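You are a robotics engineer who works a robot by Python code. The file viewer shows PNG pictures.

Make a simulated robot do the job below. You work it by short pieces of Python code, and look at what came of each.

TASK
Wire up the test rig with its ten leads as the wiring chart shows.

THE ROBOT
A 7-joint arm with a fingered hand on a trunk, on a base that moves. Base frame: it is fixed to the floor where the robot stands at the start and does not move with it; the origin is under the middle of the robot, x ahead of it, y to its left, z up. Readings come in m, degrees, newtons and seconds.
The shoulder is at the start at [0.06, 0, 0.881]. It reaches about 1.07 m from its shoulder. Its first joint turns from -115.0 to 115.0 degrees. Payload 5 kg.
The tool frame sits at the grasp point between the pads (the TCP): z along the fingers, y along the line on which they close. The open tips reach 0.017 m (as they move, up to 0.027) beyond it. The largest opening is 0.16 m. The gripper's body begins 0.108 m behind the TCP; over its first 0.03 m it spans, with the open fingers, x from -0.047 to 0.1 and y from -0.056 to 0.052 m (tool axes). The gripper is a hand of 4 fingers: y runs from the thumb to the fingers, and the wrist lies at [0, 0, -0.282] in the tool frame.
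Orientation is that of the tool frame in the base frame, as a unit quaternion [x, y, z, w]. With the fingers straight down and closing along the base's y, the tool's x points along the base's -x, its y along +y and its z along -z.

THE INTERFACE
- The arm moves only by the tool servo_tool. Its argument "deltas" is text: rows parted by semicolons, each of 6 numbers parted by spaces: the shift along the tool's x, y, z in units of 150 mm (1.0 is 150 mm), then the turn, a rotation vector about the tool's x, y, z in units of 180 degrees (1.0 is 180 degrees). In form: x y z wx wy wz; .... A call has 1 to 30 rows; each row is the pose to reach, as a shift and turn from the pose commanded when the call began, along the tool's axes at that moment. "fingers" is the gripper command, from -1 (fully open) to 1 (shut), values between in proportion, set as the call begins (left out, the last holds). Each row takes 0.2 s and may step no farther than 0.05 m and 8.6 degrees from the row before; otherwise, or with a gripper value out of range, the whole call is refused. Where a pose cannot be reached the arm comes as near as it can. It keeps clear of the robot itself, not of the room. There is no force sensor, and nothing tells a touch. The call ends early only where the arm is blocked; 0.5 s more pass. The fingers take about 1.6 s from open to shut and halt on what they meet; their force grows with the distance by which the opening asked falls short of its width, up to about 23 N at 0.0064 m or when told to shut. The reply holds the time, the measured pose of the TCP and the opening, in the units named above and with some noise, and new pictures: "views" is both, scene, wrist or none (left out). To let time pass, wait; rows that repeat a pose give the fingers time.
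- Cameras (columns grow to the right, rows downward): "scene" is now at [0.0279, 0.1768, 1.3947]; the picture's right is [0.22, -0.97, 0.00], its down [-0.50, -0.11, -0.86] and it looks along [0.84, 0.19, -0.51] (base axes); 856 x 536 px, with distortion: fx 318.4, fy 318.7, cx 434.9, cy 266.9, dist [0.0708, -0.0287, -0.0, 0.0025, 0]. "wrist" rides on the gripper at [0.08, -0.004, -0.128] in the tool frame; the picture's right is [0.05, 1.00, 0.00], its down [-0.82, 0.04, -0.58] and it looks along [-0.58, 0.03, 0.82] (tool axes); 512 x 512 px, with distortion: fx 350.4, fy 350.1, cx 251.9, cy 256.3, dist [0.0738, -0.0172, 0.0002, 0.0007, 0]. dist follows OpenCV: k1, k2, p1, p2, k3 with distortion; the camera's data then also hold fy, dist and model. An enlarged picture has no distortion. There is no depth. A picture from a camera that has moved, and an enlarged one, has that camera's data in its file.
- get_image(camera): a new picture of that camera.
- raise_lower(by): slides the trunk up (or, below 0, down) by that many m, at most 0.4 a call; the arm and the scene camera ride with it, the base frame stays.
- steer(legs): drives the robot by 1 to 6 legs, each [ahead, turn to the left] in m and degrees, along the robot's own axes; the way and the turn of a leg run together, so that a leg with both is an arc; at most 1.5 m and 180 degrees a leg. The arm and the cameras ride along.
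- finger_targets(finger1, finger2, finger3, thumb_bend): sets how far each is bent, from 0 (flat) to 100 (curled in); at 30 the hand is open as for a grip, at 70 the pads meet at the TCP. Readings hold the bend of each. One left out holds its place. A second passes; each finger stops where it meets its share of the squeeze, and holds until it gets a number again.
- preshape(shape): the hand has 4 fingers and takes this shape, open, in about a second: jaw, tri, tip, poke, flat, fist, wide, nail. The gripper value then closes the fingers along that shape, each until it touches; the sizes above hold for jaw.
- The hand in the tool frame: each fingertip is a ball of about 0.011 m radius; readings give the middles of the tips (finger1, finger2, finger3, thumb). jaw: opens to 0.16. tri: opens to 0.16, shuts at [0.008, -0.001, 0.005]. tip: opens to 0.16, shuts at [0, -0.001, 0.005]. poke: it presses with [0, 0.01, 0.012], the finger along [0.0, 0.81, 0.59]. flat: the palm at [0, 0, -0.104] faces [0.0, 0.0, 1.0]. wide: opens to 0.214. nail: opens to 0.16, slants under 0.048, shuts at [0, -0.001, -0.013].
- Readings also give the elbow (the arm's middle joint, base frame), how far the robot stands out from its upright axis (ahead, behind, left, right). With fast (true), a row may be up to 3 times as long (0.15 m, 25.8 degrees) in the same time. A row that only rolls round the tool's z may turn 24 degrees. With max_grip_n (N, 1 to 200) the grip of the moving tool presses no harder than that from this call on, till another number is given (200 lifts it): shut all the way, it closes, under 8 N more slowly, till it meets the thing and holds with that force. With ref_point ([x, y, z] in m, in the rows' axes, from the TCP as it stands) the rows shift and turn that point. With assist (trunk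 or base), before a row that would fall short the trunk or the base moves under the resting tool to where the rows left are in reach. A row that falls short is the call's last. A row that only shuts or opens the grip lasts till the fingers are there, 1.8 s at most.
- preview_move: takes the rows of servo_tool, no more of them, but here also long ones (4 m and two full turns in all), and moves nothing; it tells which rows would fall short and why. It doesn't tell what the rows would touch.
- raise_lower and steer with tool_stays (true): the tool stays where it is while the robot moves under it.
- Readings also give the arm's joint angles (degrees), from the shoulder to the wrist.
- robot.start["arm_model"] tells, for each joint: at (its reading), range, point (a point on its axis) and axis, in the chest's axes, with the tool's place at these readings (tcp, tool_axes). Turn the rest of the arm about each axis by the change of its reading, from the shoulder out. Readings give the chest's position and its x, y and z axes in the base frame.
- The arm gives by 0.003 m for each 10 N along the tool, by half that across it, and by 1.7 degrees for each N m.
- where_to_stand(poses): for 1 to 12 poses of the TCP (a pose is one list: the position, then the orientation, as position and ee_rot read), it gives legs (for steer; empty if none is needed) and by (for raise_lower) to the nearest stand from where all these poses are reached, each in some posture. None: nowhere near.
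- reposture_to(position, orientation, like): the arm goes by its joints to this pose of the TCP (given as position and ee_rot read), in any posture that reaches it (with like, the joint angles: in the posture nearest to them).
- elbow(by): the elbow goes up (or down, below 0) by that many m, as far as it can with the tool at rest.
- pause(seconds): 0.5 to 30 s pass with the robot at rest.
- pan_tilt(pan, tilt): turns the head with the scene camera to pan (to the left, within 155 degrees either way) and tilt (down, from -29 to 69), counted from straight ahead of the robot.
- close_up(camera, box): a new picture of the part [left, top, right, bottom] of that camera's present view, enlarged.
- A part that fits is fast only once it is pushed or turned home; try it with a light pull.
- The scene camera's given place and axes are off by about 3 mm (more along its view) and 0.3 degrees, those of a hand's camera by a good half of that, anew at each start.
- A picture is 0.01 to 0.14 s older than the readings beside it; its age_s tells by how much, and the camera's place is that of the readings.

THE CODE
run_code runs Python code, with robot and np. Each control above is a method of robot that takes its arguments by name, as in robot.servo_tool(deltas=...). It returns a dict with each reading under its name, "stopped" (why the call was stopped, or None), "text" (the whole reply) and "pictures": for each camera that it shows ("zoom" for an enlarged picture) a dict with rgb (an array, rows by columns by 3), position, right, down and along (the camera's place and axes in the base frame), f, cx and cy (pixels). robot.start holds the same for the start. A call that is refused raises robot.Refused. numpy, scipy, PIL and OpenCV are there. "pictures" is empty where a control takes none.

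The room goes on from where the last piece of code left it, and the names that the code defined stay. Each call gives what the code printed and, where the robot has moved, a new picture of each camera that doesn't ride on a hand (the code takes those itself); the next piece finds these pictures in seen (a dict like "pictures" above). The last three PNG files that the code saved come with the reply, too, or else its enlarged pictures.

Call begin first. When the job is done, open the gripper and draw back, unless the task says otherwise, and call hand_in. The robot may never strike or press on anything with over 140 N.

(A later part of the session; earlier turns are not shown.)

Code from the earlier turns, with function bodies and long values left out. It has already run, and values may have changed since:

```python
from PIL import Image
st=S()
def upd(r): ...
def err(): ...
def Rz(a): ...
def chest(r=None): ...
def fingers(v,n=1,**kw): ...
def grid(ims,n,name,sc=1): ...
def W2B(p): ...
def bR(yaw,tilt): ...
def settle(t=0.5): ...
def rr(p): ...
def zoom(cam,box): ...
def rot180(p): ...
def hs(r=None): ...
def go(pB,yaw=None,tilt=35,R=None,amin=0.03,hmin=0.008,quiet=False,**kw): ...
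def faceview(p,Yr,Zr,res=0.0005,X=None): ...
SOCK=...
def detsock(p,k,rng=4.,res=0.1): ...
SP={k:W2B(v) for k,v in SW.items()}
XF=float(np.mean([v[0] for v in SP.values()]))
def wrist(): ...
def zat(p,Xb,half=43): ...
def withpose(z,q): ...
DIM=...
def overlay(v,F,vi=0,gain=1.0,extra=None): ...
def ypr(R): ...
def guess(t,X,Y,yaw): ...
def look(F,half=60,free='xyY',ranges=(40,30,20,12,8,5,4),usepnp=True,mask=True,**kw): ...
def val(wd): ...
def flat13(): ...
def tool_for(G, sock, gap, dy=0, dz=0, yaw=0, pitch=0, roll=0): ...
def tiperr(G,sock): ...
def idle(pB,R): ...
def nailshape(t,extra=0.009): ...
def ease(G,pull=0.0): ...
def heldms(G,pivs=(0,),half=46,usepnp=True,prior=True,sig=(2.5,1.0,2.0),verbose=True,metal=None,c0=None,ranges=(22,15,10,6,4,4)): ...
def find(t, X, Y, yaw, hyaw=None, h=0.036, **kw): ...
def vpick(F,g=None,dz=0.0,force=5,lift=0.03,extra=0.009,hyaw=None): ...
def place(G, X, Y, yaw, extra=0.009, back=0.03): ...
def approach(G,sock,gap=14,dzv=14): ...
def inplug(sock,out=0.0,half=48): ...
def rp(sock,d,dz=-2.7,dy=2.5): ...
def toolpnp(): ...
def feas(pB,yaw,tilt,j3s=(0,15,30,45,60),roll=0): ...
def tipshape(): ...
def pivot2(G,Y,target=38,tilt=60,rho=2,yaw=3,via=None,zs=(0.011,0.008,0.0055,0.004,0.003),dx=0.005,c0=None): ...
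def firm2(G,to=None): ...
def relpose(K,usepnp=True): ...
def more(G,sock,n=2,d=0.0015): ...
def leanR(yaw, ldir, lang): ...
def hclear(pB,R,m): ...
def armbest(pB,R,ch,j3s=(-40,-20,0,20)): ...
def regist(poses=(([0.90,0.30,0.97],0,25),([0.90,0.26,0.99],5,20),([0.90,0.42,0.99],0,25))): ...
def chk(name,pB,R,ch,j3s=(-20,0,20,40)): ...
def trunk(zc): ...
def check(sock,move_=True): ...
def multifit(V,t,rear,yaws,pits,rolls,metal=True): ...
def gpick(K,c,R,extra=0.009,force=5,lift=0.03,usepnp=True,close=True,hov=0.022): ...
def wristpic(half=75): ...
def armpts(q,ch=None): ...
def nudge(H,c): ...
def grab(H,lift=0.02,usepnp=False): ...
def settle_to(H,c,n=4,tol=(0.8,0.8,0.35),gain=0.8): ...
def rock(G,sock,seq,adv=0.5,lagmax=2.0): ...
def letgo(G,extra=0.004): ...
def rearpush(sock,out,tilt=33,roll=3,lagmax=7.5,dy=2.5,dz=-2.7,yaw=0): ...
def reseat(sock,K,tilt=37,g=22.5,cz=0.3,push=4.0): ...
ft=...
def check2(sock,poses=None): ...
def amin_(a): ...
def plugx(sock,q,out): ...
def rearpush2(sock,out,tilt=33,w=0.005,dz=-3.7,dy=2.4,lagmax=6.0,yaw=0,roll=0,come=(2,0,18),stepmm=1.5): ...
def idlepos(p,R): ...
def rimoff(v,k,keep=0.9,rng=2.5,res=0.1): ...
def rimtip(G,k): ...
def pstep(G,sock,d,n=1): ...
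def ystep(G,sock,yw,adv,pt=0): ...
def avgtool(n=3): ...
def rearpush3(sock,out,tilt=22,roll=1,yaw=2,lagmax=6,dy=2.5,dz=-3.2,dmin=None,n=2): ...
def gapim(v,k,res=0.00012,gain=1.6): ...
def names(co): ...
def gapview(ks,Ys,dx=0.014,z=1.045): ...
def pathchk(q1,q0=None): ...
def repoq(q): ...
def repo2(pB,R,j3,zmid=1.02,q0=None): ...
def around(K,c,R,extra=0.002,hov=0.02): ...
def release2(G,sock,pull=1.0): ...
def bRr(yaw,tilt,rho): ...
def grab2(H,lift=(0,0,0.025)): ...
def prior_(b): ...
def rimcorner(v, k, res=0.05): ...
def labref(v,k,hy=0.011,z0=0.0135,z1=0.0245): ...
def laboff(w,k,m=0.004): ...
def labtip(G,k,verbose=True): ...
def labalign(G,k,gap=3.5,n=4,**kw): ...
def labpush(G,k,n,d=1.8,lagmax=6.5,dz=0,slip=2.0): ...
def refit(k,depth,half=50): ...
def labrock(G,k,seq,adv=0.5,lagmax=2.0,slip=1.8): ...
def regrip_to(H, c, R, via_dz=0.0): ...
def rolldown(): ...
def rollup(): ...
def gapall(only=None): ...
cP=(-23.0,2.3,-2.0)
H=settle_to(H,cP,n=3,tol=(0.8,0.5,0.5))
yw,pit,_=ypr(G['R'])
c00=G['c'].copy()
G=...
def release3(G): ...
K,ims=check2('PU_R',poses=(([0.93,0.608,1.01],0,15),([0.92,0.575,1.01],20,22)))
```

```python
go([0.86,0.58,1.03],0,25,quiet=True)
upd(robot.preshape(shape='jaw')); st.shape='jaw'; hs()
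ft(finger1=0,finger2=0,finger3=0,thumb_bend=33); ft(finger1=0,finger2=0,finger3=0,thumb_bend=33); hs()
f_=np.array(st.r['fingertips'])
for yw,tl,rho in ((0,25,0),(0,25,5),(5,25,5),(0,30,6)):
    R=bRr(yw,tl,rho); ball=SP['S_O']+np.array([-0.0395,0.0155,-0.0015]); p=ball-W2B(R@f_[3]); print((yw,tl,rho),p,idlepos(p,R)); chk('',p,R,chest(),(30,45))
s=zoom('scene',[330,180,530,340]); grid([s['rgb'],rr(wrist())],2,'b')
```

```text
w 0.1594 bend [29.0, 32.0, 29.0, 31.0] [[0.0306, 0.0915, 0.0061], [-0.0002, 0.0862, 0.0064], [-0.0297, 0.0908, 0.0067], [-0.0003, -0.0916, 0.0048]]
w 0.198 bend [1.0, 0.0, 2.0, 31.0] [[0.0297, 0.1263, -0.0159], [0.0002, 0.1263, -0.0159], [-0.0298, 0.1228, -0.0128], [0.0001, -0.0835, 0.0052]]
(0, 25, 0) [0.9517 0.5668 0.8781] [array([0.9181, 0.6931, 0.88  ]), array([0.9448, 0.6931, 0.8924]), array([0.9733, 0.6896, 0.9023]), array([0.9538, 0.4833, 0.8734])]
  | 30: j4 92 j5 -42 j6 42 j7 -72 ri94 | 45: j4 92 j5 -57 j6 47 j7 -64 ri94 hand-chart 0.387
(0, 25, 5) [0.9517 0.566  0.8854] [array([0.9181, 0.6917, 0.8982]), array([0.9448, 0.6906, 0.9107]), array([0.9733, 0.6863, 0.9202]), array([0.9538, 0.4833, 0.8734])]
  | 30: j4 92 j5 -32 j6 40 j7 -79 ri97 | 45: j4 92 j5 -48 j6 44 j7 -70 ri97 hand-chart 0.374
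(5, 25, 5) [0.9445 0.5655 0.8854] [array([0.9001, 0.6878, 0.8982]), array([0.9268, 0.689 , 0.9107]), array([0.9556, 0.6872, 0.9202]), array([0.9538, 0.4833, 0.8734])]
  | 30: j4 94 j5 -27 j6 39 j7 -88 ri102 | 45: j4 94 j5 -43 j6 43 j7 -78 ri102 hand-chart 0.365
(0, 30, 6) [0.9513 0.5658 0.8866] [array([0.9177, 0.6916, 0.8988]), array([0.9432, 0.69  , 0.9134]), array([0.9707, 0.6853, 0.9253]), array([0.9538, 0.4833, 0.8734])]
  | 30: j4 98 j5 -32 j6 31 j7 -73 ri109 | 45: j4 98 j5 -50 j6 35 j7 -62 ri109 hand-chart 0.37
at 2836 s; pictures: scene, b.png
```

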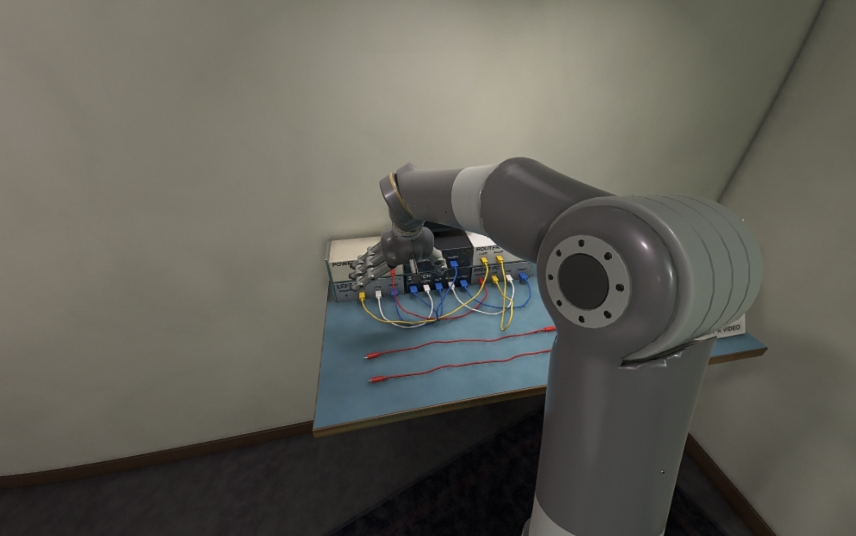

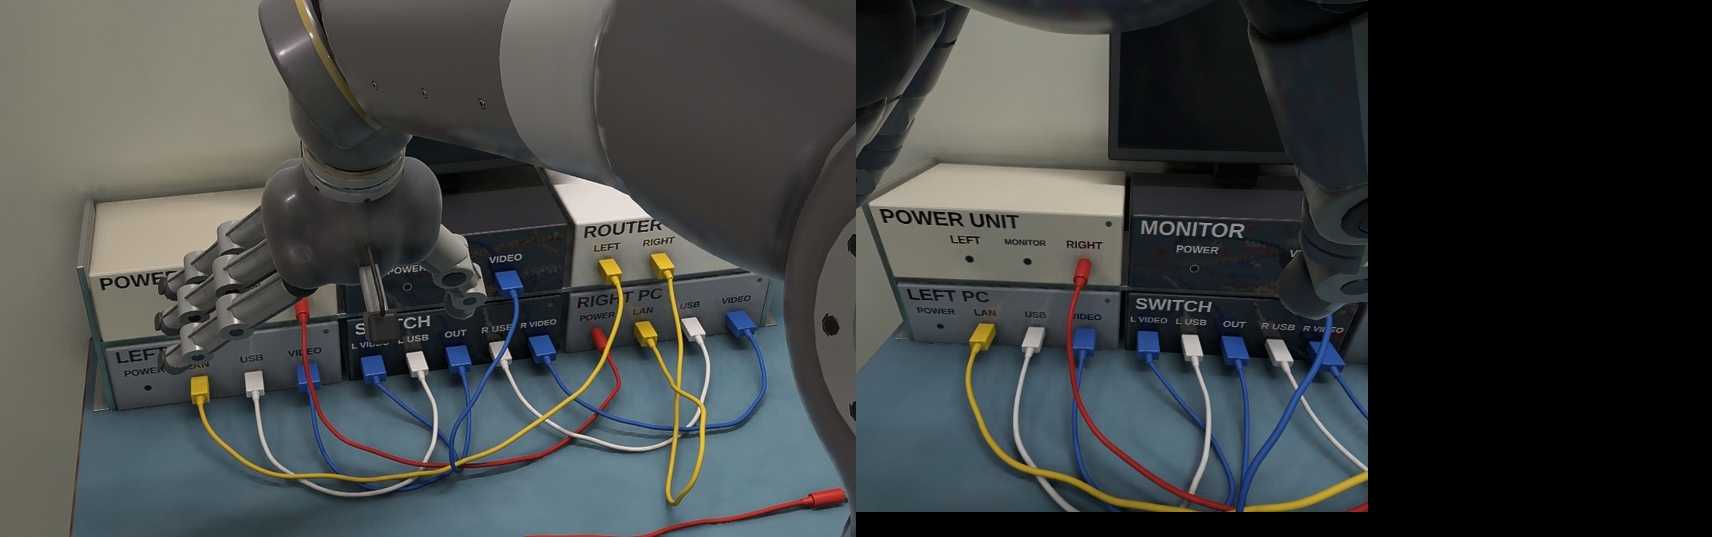

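```python
Rt=bRr(5,25,5)
def thumbat(): 
    t_,w=avgtool(2); return t_+W2B(st.cR@np.array(st.r['fingertips'])[3]),w
def thumbgo(ball,R=None,**kw):
    R=st.cR if R is None else R; go(np.array(ball)-W2B(R@TB),R=R,hmin=-0.03,quiet=True,**kw)
settle(); TB=np.array(st.r['fingertips'])[3].copy(); print(TB)
b0=SP['S_O']+np.array([-0.042,0.0158,-0.0018])
thumbgo(b0+[-0.005,0.004,0.10],Rt,step=0.015); thumbgo(b0+[0,0.002,0.025],step=0.01); tb,w=thumbat(); e=tb-(b0+[0,0.002,0.025]); print(np.round(e*1000,1))
thumbgo(b0-e*0.8,step=0.004); tb,w=thumbat(); print(np.round((tb-SP['S_O'])*1000,1))
z=rot180(withpose(zat(w,SP['S_O']+[-0.025,0.008,0],60),w)); s=zoom('scene',[395,255,485,311]); grid([np.clip(z['rgb']*1.4,0,255).astype(np.uint8),s['rgb']],2,'b')
```

```text
[ 0.0002 -0.0845  0.0039]
[0.3 1.4 0.1]
[-41.6  17.   -1.9]
at 2845 s; pictures: scene, b.png
```

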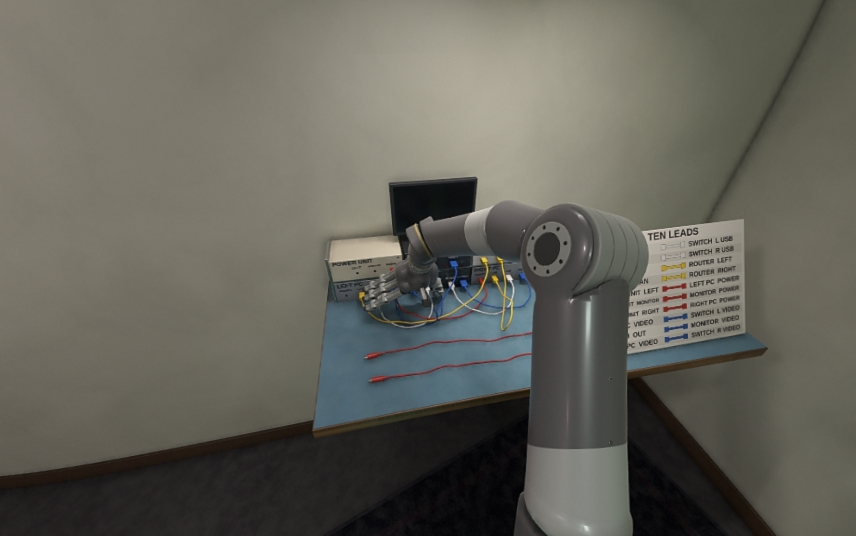

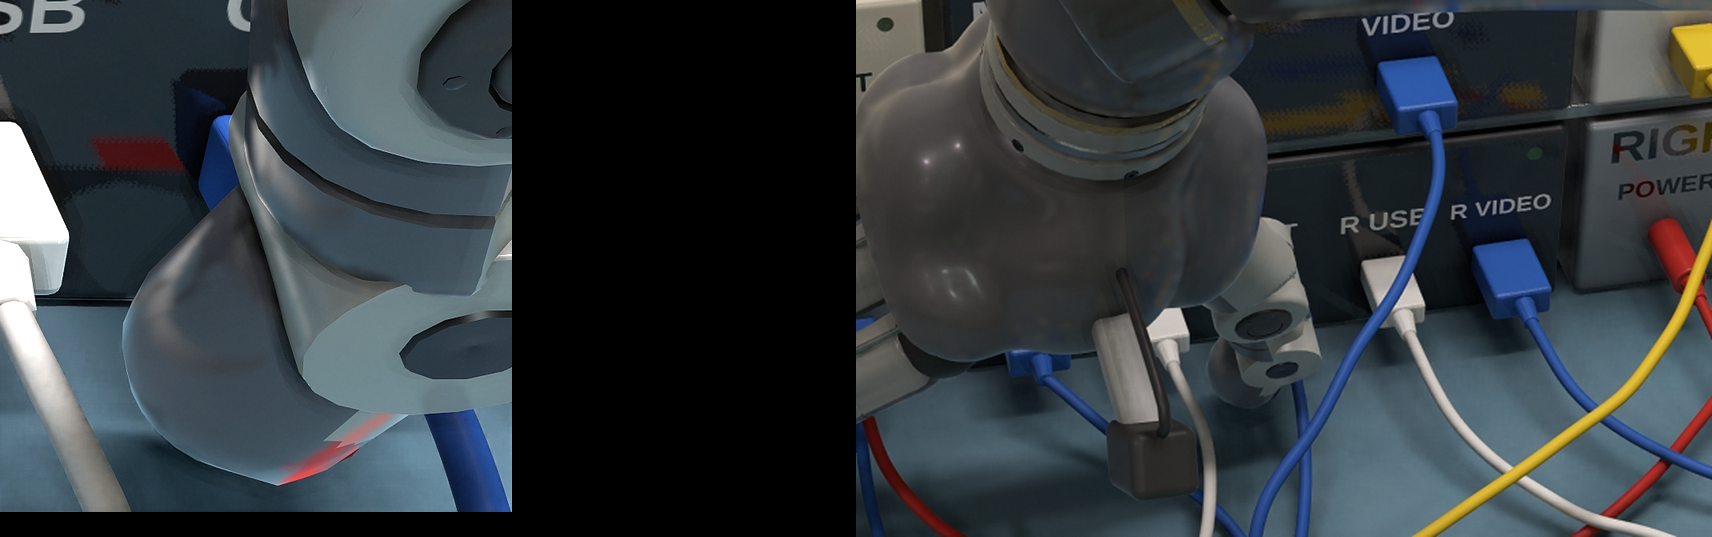

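```python
thumbgo(b0+[-0.002,0.003,0.03],step=0.006); go(W2B(st.cp)+[-0.003,0.03,0.02],hmin=-0.03,quiet=True)
ft(finger1=0,finger2=0,finger3=0,thumb_bend=14); ft(finger1=0,finger2=0,finger3=0,thumb_bend=14); settle(); hs(); TB=np.array(st.r['fingertips'])[3].copy()
Rt=bRr(5,22,2); print(idlepos(b0-W2B(Rt@TB),Rt),b0-W2B(Rt@TB))
thumbgo(b0+[0,0.002,0.03],Rt,step=0.008); s=zoom('scene',[375,245,485,314]); grid([s['rgb'],rr(wrist())],2,'b')
```

```text
w 0.2193 bend [1.0, 0.0, 0.0, 12.0] [[0.0297, 0.1263, -0.0159], [-0.0007, 0.1261, -0.0175], [-0.0302, 0.126, -0.0158], [0.0, -0.1059, -0.0043]]
[array([0.8994, 0.712 , 0.8808]), array([0.9269, 0.7137, 0.8937]), array([0.9548, 0.7158, 0.9031]), array([0.9513, 0.4836, 0.8731])] [0.9437 0.5893 0.8728]
at 2851 s; pictures: scene, b.png
```

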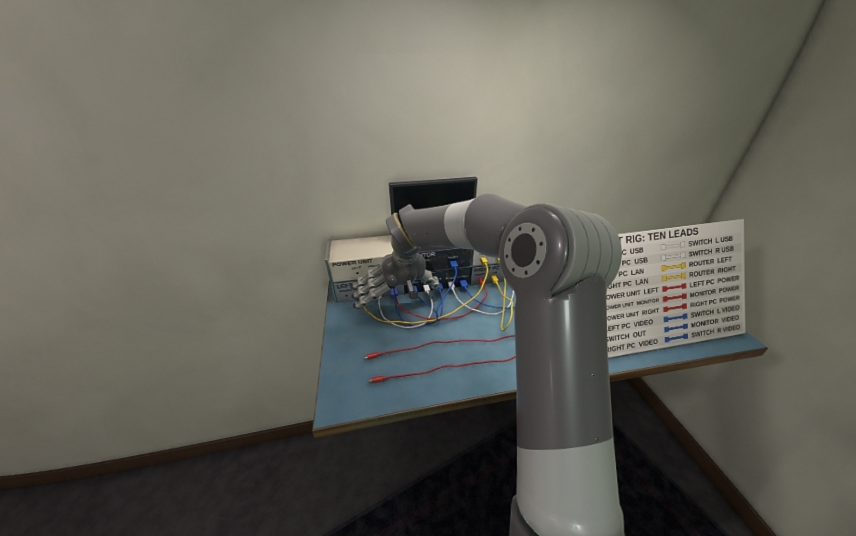

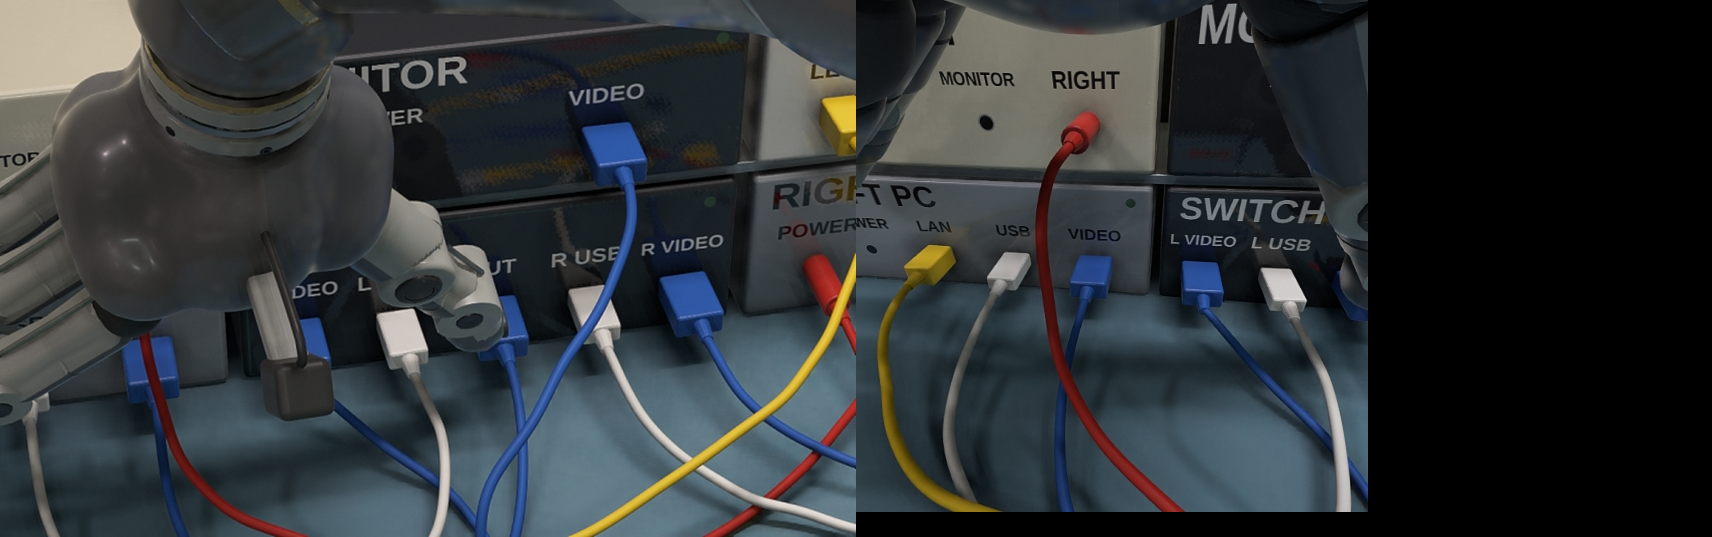

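```python
tb,w=thumbat(); e=tb-(b0+[0,0.002,0.03]); print(np.round(e*1000,1))
b1=b0+[0,-0.0003,0]-e*0.9; thumbgo(b1,step=0.004); tb,w=thumbat(); print(np.round((tb-SP['S_O'])*1000,1))
e2=tb-b0; b1[1:]-=np.clip(e2[1:],-0.0015,0.0015)*0.8; x0=e2[0]+b0[0]-b1[0]
ims=[zoom('scene',[410,272,470,310])['rgb']]
for dx,dz in ((2,0),(4,0),(6,0),(8,0.3),(9,1.2),(10.5,1.8),(12,2.0)):
    thumbgo(b1+np.array([dx,0,dz])/1000,step=0.001); tb,w=thumbat(); lag=(b1[0]+dx/1000+x0-tb[0])*1000; print(dx,dz,np.round((tb-SP['S_O'])*1000,1),'lag %.1f'%lag,np.round(np.array(st.r['fingertips'])[3]*1000,1),np.round(err()[1],1) if len(err())>1 else '')
    if lag>7.5: break
ims.append(zoom('scene',[410,272,470,310])['rgb']); grid(ims,2,'b')
```

```text
[ 1.4  0.5 -0.2]
[-43.1  15.4  -1.7]
2 0 [-40.9  16.2  -2.4] lag -0.2 [   0.  -105.9   -4.3] [ 0.1  0.1 -0.2]
4 0 [-39.3  15.3  -1.4] lag 0.2 [   0.  -105.9   -4.3] [ 0.1  0.1 -0.2]
6 0 [-37.8  16.6  -2.5] lag 0.7 [  -0.3 -105.9   -3.5] [ 0.1  0.  -0.6]
8 0.3 [-35.5  20.   -5.2] lag 0.4 [   0.  -101.4   -1.1] [-0.1  0.3 -1. ]
9 1.2 [-34.9  19.3  -4.9] lag 0.8 [   0.  -101.4   -1.1] [ 0.3  0.3 -1.1]
10.5 1.8 [-34.3  20.5  -3.5] lag 1.8 [   0.  -101.4   -1.1] [ 0.3  0.3 -1.4]
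12 2.0 [-32.5  20.7  -3.2] lag 1.4 [   0.  -101.4   -1.1] [ 0.1  0.3 -2. ]
at 2868 s; pictures: scene, b.png
```

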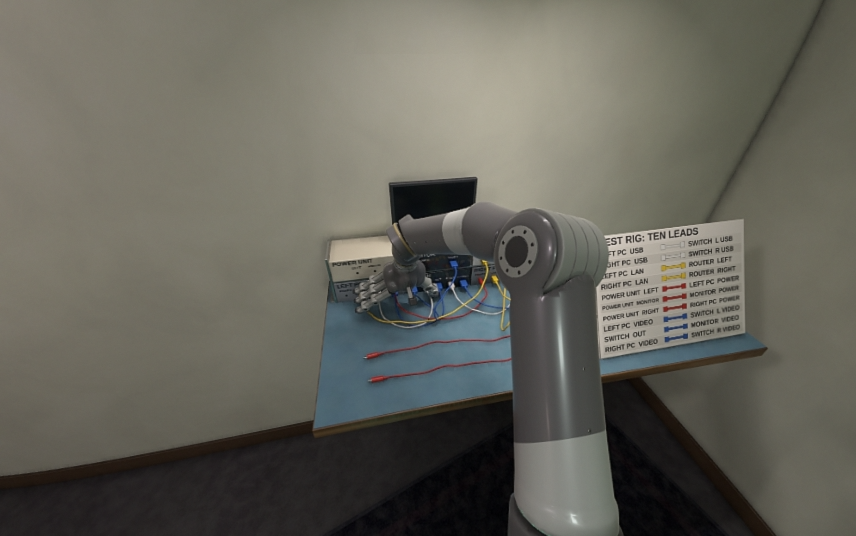

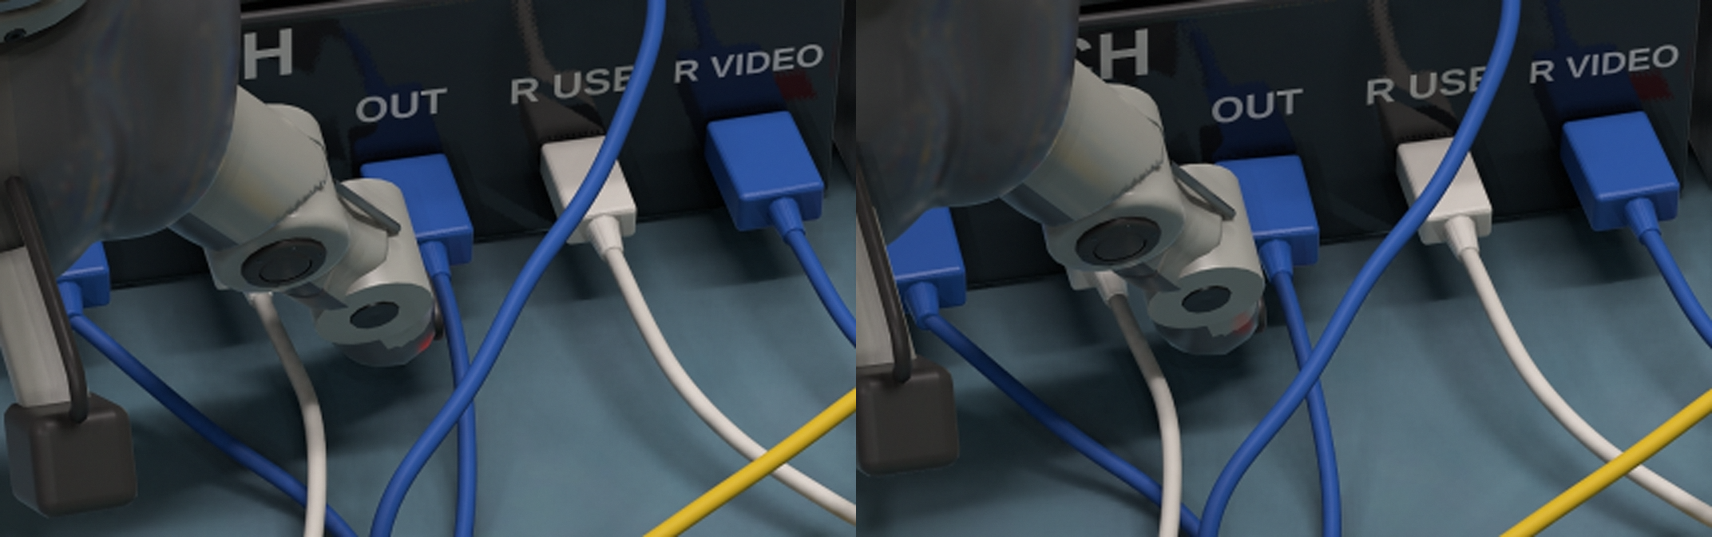

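```python
thumbgo(b1+[0.0,0,0.001],step=0.003); thumbgo(b1+[-0.003,0.002,0.04],step=0.006); go(W2B(st.cp)+[-0.03,0,0.09],hmin=-0.03,quiet=True)
go([0.87,0.52,1.06],0,30,quiet=True); upd(robot.preshape(shape='nail')); st.shape='nail'
rolldown(); GV=gapall(['S_LU','S_O','S_RU','S_RV','PU_R','RP_P','M_V','S_LV']); ks=[k for k in SOCK if k in GV]; grid([gapim(GV[k],k,res=0.0001)[:400] for k in ks],4,'b')
```

```text
at 2897 s; pictures: scene, b.png
```

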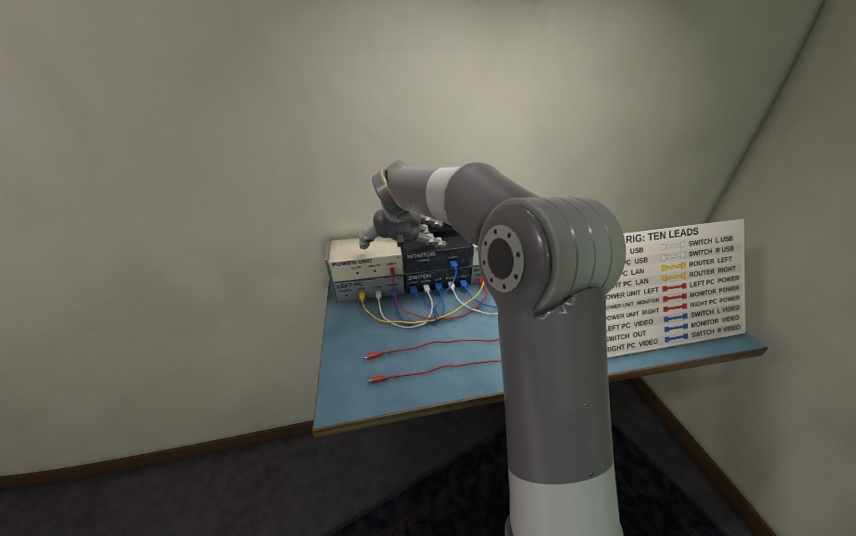

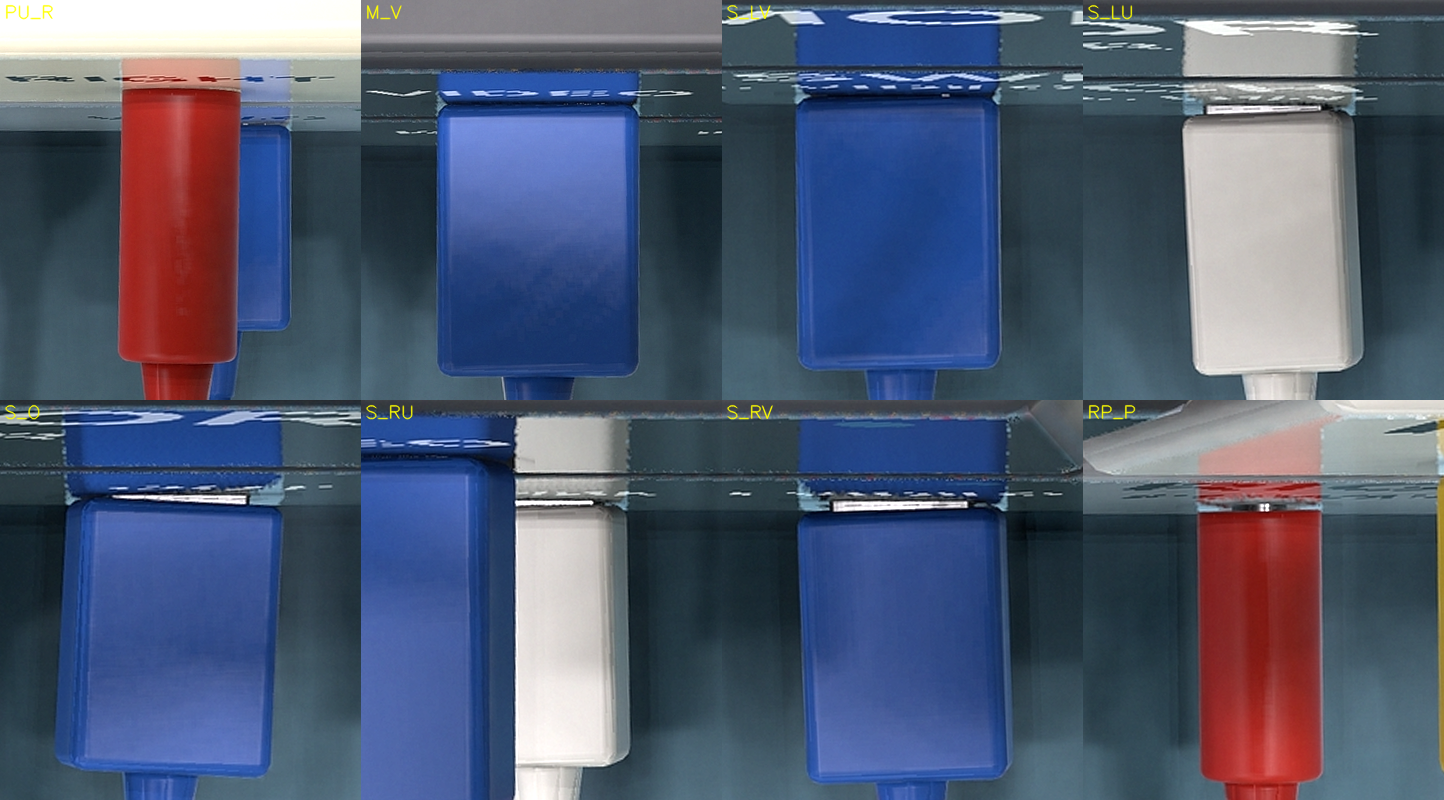

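```python
rollup(); nailshape('P',0.008); flat13()
go([0.80,0.33,1.05],-30,25,step=0.02); go([0.763,0.225,0.96],R=bRr(-88,30,5),step=0.015,hmin=0.0)
go([0.762,0.218,0.895],R=bRr(-88,30,5),step=0.015,hmin=-0.005)
F=look(guess('P',0.764,0.196,-90),66,ranges=(50,35,25,15,10,6,4),usepnp=False); grid([overlay(F['view'],F,gain=1.2),rr(F['w'])],2,'b')
print(idlepos(W2B(F['p']-F['R'][:,0]*0.023)-[0,0,0.0025],bRr(ypr(F['R'])[0],36,5.3)))
```

```text
at [0.7995 0.3301 1.0495] q [ 34.   4.  20. 103. -26.  58. -84.] arm ('chart', 0.227) err [-0.5  0.1 -0.5]
at [0.7618 0.2266 0.9587] q [ 26.  15.  10. 105. -55.  62. -11.] arm ('chart', 0.152) err [-1.2  1.6 -1.3]
at [0.7629 0.2174 0.8938] q [ 26.  20.  11. 109. -59.  54.  -1.] arm ('chart', 0.138) err [ 0.9 -0.6 -1.2]
P front [0.7644 0.1886 0.8567] yaw,pitchup,roll [-89.  -0.   0.] med 0.29 inl 143/153
[array([0.8903, 0.2478, 0.8629]), array([0.7826, 0.2189, 0.8661]), array([0.8833, 0.1969, 0.8925]), array([0.7399, 0.2192, 0.8631])]
at 2920 s; pictures: scene, b.png
```

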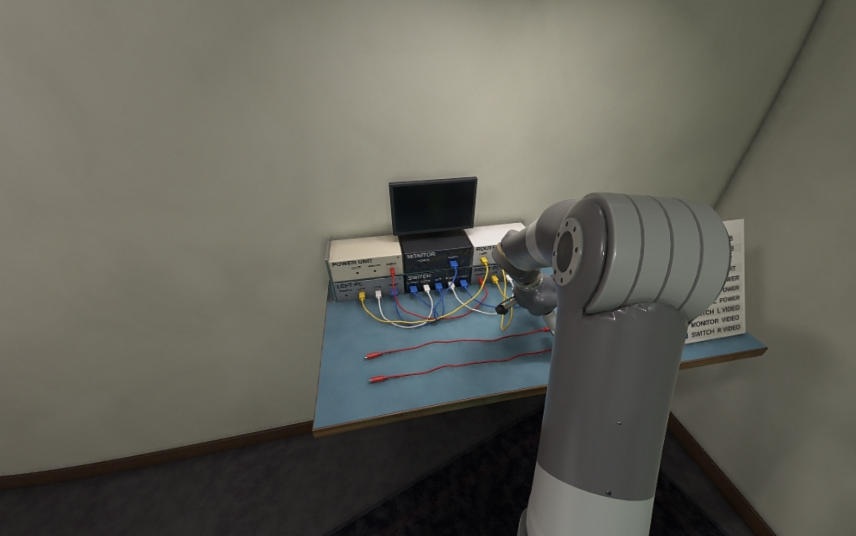

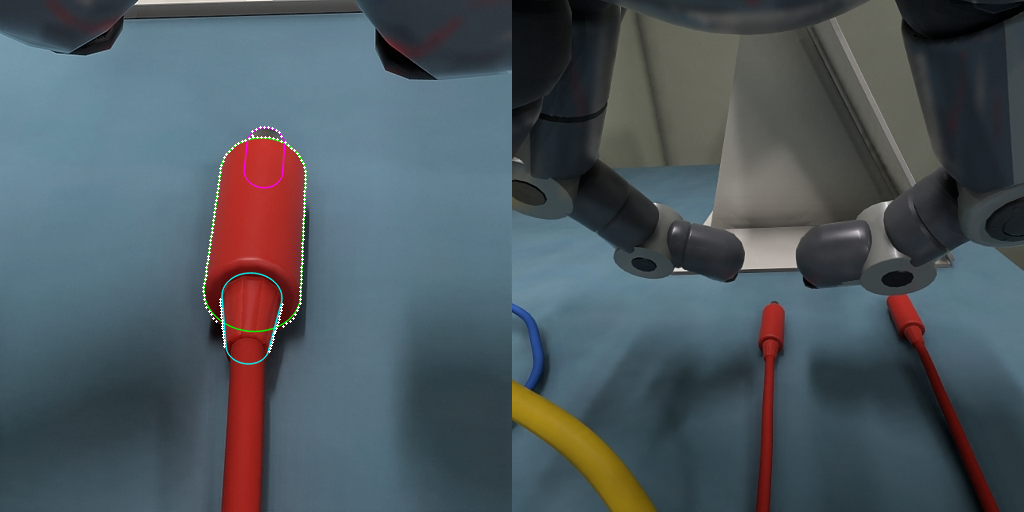

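```python
cP=(-22.6,2.4,-2.4)
H=gpick(F,cP,bRr(-89,36,5.3),usepnp=False,close=False,extra=-0.001); H=settle_to(H,cP,tol=(0.7,0.6,0.5)); print(W2B(H['tool'][0])); hs(); grid([overlay(H['view'],H,gain=1.2),rr(H['w'])],2,'b')
```

```text
grasp err [-0.2 -1.2 -0.3] 0
  grasp err [ 0.4 -1.   0.2] 0
ypr [-89.2   0.9   0.2] inl 100/102 c [-21.    3.1  -2. ] piv 35.1 side -0.1 roll 5.3 off [ 0.5 -2.5 -1.1] pnp 0
ypr [-89.    0.6   0.2] inl 102/102 c [-22.    3.2  -2.2] piv 35.3 side -0.0 roll 5.3 off [ 1.3 -1.4 -2. ] pnp 0
ypr [-89.1   0.5   0.2] inl 112/113 c [-23.    2.6  -2.3] piv 35.4 side 0.0 roll 5.3 off [ 0.8 -1.2  0.7] pnp 0
[0.7658 0.2126 0.8558]
w 0.0111 bend [1.0, 72.0, 2.0, 58.0] [[0.0298, 0.1251, -0.0146], [-0.0003, 0.0156, -0.0121], [-0.0308, 0.1248, -0.0146], [0.0001, -0.0191, -0.0138]]
at 2929 s; pictures: scene, b.png
```

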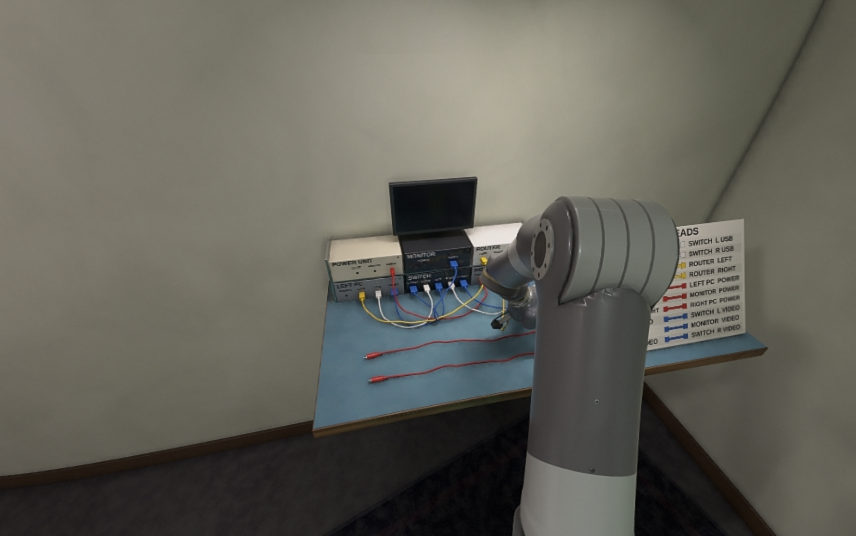

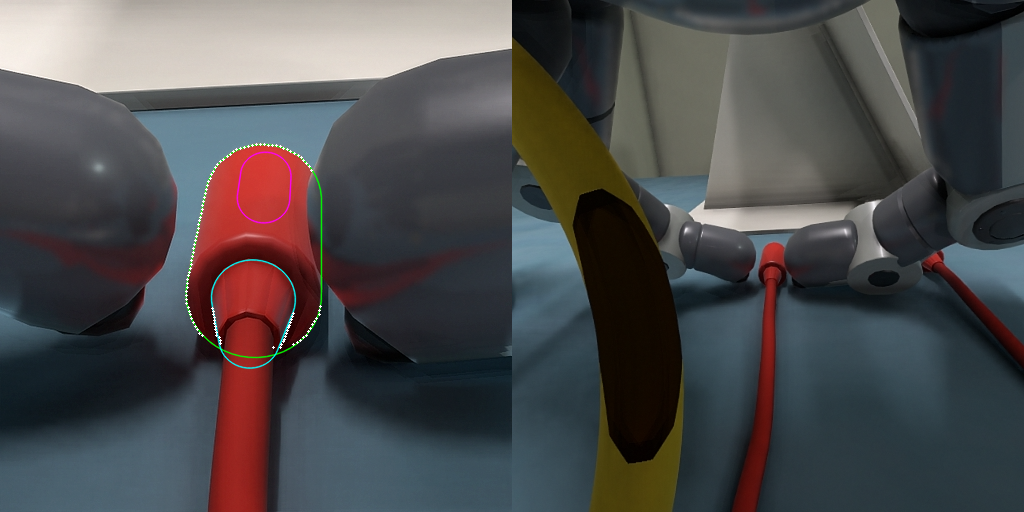

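```python
G,ims=grab2(H); go(W2B(st.cp)+[-0.005,0,0.06],step=0.01,hmin=-0.01,quiet=True); G=heldms(G,(0,-4),usepnp=False,sig=(1.2,1.2,1.2)); s=zoom('scene',[440,270,580,358]); grid([ims[0],overlay(G['view'],G,gain=1.2),rr(G['w'])],3,'b'); Image.fromarray(s['rgb']).save('c.png')
```

```text
ypr [-88.9   0.8   0.9] inl 54/56 c [-23.    1.9  -1.9] piv 35.0 side 0.0 roll 5.3 off [2.5 1.  1.3] pnp 0
w 0.0006 bend [7.0, 73.0, 26.0, 85.0] [[0.0306, 0.1187, -0.0094], [0.0004, 0.0124, -0.0113], [-0.0297, 0.0962, 0.0043], [-0.0001, -0.0145, -0.0131]]
ypr [-88.8   1.3   0.2] inl 60/63 c [-23.2   1.6  -1.5] piv 34.7 side 0.2 roll 5.3 off [-1.1 -0.5  0.1] pnp 0
w 0.1289 bend [0.0, 73.0, 0.0, 85.0] [[0.03, 0.1262, -0.0154], [0.0004, 0.0124, -0.0113], [-0.0301, 0.1262, -0.0156], [-0.0001, -0.0145, -0.0131]]
ypr [-88.9   1.8   0.2] inl 67/70 c [-23.6   1.6  -1.4] piv 34.2 side 0.1 roll 5.3 off [ 0.4 -1.2 -1.9] pnp 0
at 2938 s; pictures: scene, b.png, c.png
```

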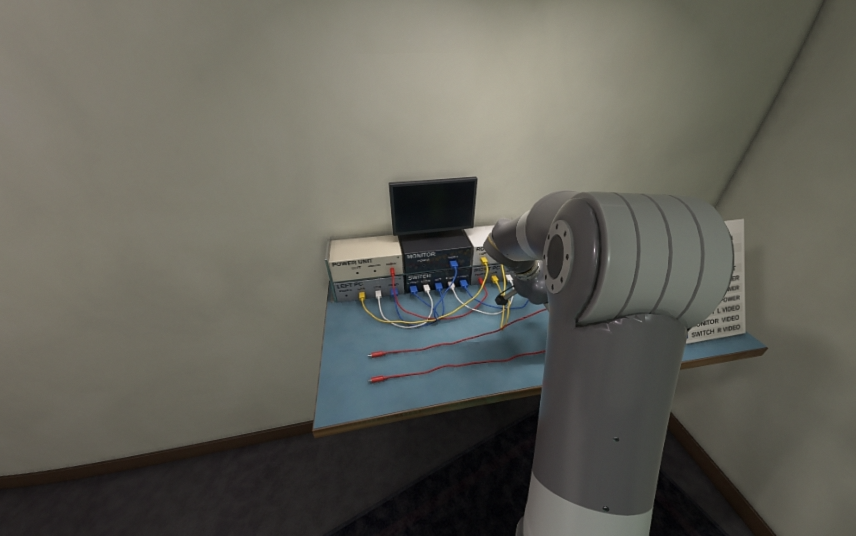

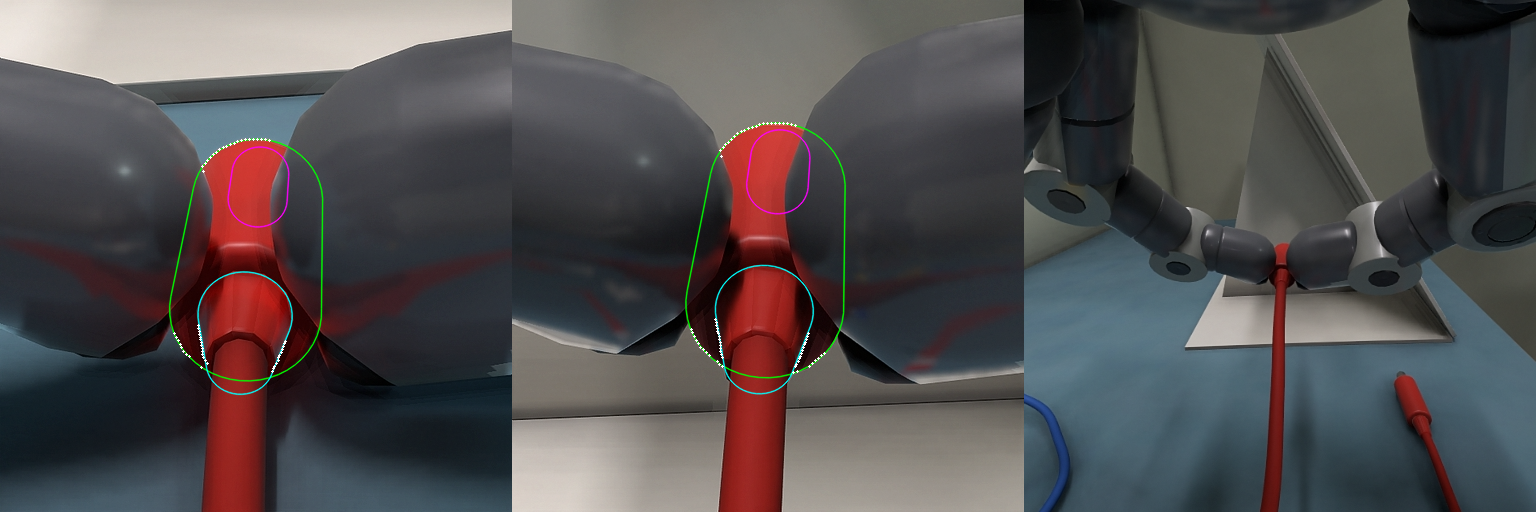

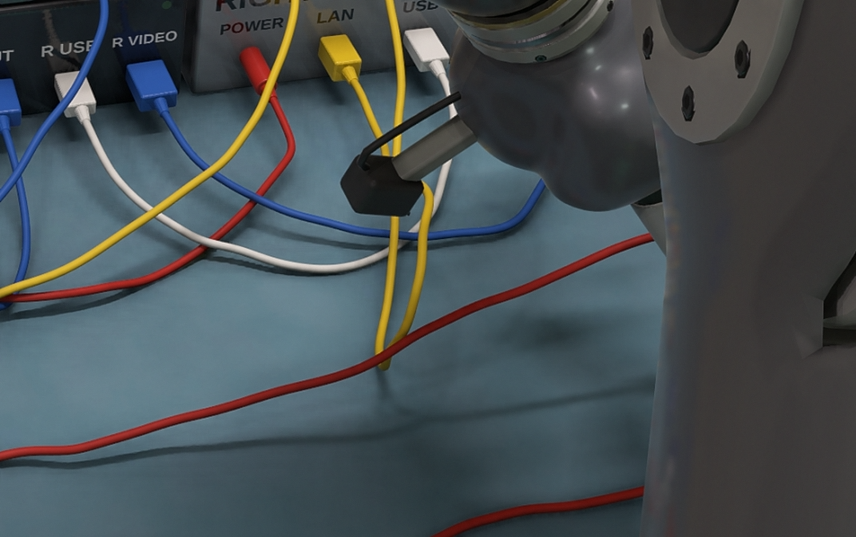

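```python
go([0.745,0.33,1.02],R=bRr(-70,33,3),step=0.02,quiet=True); go([0.78,0.55,1.03],-25,33,step=0.02,quiet=True); go([0.86,0.73,0.98],0,34,step=0.02)
p,R=tool_for(G,'L_P',36,dz=25); go(p,R=R,step=0.012,hmin=-0.01,quiet=True); p,R=tool_for(G,'L_P',34,dz=-3); go(p,R=R,step=0.008,hmin=-0.03)
G=heldms(G,(0,-4),sig=(1.2,1,1.2)); w=wrist(); v0=withpose(zat(w,SP['L_P']+[0,0,0.008],48),w); print(detsock(v0,'L_P',rng=3)[1:],SP['L_P'])
im=faceview(v0,(SP['L_P'][1]-0.022,SP['L_P'][1]+0.022),(SP['L_P'][2]-0.012,SP['L_P'][2]+0.03),0.0001,XF); grid([np.clip(im*1.5,0,255).astype(np.uint8),overlay(G['view'],G,gain=1.3),rr(w)],3,'b')
```

```text
at [0.8599 0.7293 0.9814] q [ -0.  16.  31. 104. -52.  44. -46.] arm ('rig', 0.238) err [-0.1 -0.7  1.4]
at [0.9272 0.7517 0.8687] q [ -9.  32.  23.  97. -65.  37. -31.] arm ('table', 0.133) err [ 0.4 -0.3 -1.7]
ypr [-0.6  1.1 -5.3] inl 68/71 c [-23.7   1.6  -1.4] piv 33.2 side -0.4 roll 5.3 off [ 0.3  1.4 -0.9] pnp 2
(0.7699670791625977, array([0.9933, 0.7497, 0.8759])) [0.9933 0.7505 0.8749]
at 2951 s; pictures: scene, b.png
```

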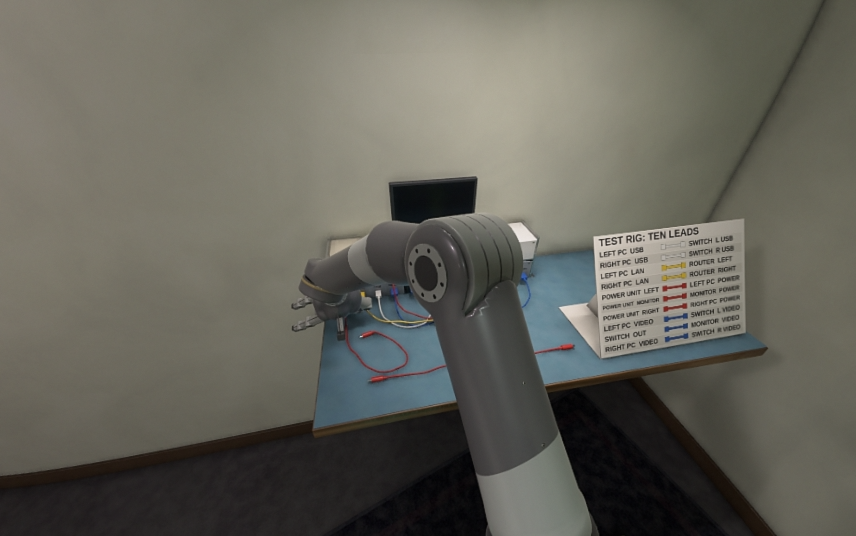

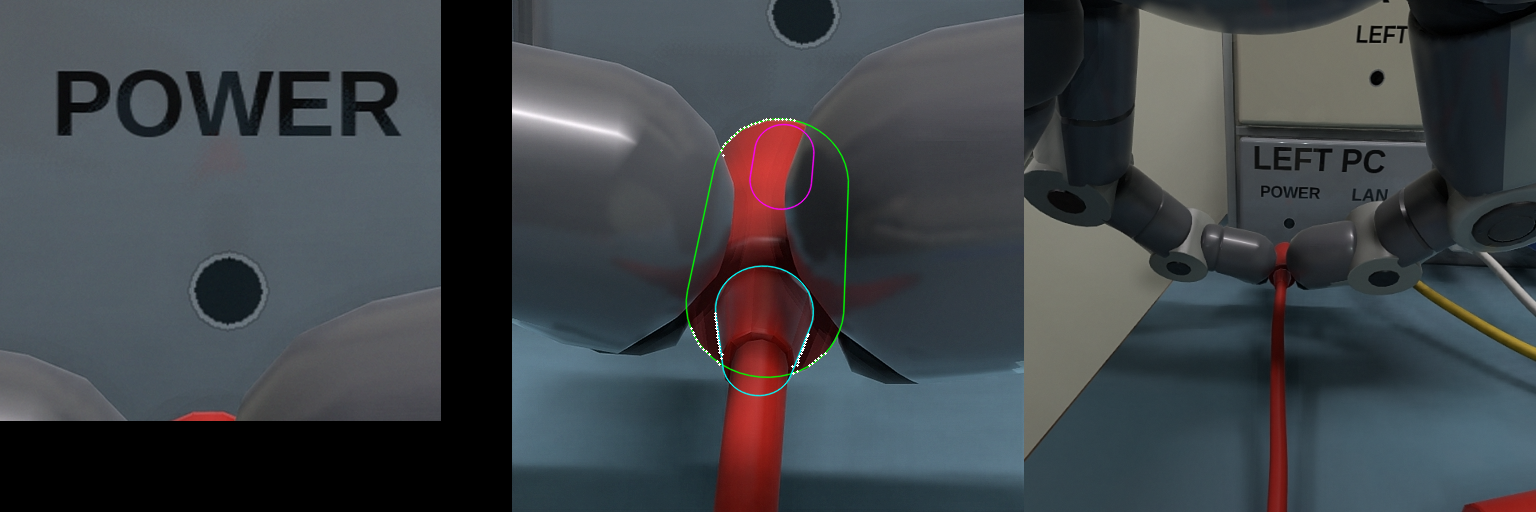

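```python
labref(v0,'L_P',hy=0.009)
G=labalign(G,'L_P',gap=3.5,roll=-4,pitch=0.5); ims=[overlay(G['view'],G,gain=1.3)]
if G['s']>0.8 and np.abs(G['e'][1:]).max()<0.8:
    G=labpush(G,'L_P',12,lagmax=6.5); ims.append(overlay(G['view'],G,gain=1.3))
grid(ims+[rr(G['w'])],3,'b')
```

```text
lab [-0.1  0.8] 0.95 tip [-3.55  0.74 -0.48] ypr [-0.   0.9 -9.1] c [-23.7   1.6  -1.4] piv 33.0 off [-0.   0.7  0.1] inl 71 finger3 to face 11.6 mm,
lab [-0.5  0.2] 0.95 tip [-4.27 -0.08  0.55] ypr [-0.1  1.  -9.1] c [-23.6   1.6  -1.4] piv 32.9 off [-0.7  0.   0.1] inl 69 finger3 to face 12.0 mm,
lab [-0.5  0.3] 0.95 tip [-4.02  0.16  0.16] ypr [-0.2  0.9 -9.1] c [-23.6   1.6  -1.4] piv 33.0 off [-0.4  0.2  0.3] inl 70 finger3 to face 11.7 mm,
lab [-0.4  0.8] 0.94 tip [-2.53  0.08  0.11] ypr [-0.   1.1 -9.1] c [-23.6   1.6  -1.4] piv 32.9 off [-0.7  0.3  0.7] inl 73 finger3 to face 10.4 mm,
lab [-1.3 -0.4] 0.94 tip [-0.98  0.01 -0.06] ypr [ 0.   1.1 -9.1] c [-23.7   1.6  -1.3] piv 32.8 off [-1.1 -0.7 -0.5] inl 74 finger3 to face 9.1 mm, 
lab [0.1 0.2] 0.96 tip [ 1.19  0.03 -0.11] ypr [ 0.1  1.6 -9.1] c [-23.8   1.6  -1.3] piv 32.3 off [-0.8  0.8 -0.3] inl 73 finger3 to face 6.9 mm, 
lab [0.  0.7] 0.96 tip [ 2.37  0.02 -0.31] ypr [ 0.   1.4 -9. ] c [-23.9   1.6  -1.3] piv 32.6 off [-1.5  0.6  0.2] inl 72 finger3 to face 5.8 mm, 
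lab [-0.2  0. ] 0.96 tip [ 4.05 -0.09 -0.42] ypr [-0.4  1.4 -9.1] c [-24.    1.6  -1.3] piv 32.5 off [-1.7  0.6 -0.7] inl 73 finger3 to face 4.1 mm, 
lab [ 0.2 -0.3] 0.96 tip [ 5.4   0.01 -0.4 ] ypr [-0.5  1.4 -9.1] c [-24.    1.6  -1.3] piv 32.4 off [-2.2  1.1 -1. ] inl 73 finger3 to face 2.8 mm, 
lab [-0.8  0.4] 0.96 tip [ 5.13 -0.06 -0.11] ypr [-0.3  1.6 -9.1] c [-24.    1.6  -1.3] piv 32.3 off [-4.2 -0.1 -0.1] inl 76 finger3 to face 2.8 mm, 
lab [-1.3  0.8] 0.95 tip [ 7.99  0.05 -0.35] ypr [ 1.2  4.5 -9.1] c [-22.1   1.7   0.7] piv 29.3 off [-1.2 -0.8  0.6] inl 75 finger3 to face -1.7 mm,
lag 1.4
at 2965 s; pictures: scene, b.png
```

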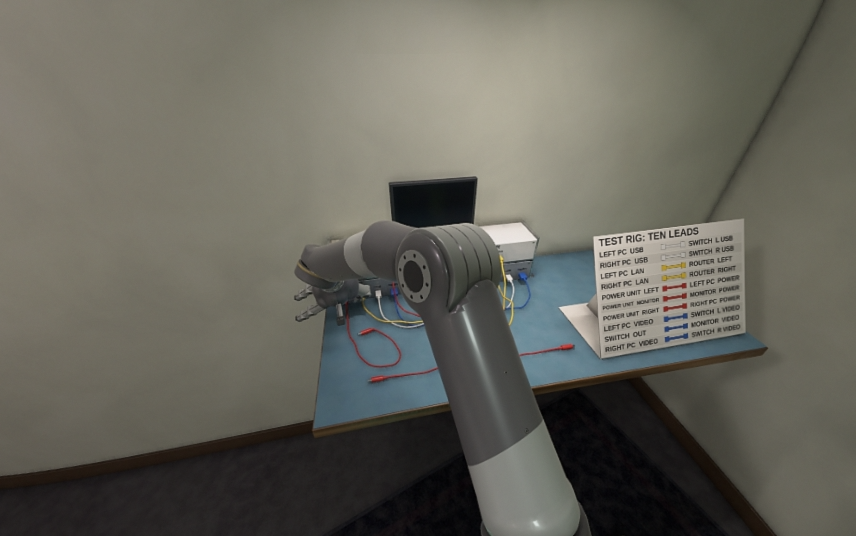

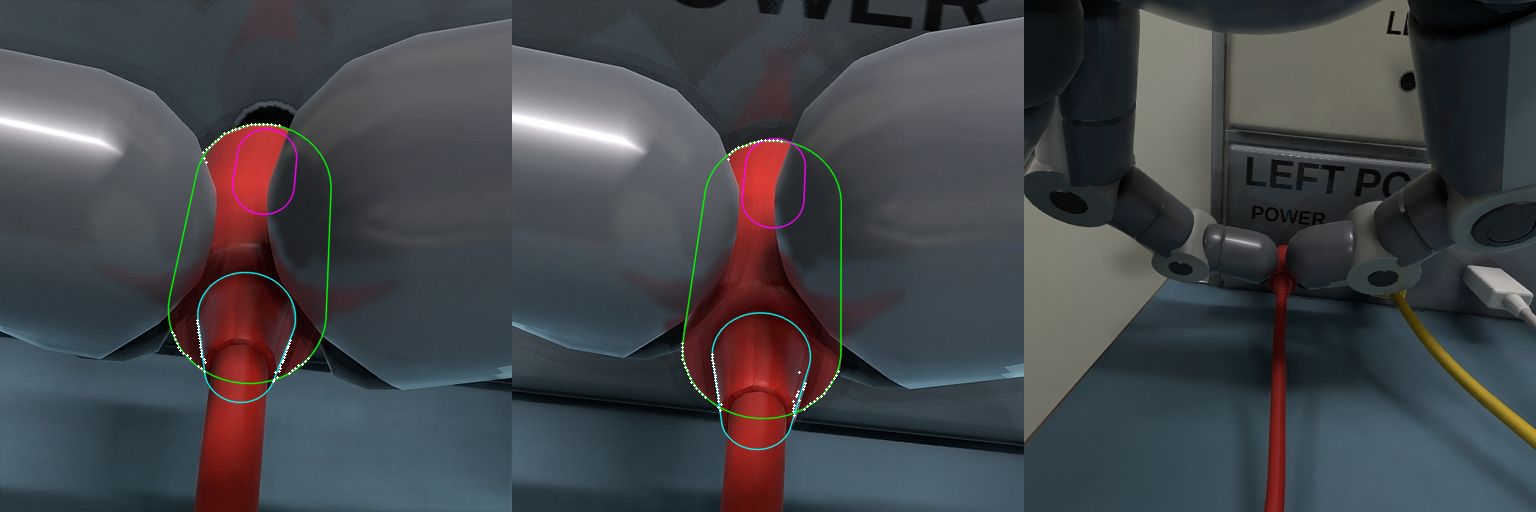

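```python
release3(G)
K,ims=check2('L_P',poses=(([0.93,0.75,0.935],0,12),([0.92,0.715,0.94],20,18))); grid(ims,2,'b')
```

```text
P front [0.991  0.7508 0.8744] yaw,pitchup,roll [1.1 2.9 0. ] med 0.43 inl 279/320
L_P [-2.3  0.3 -0.6]
at 2974 s; pictures: scene, b.png
```

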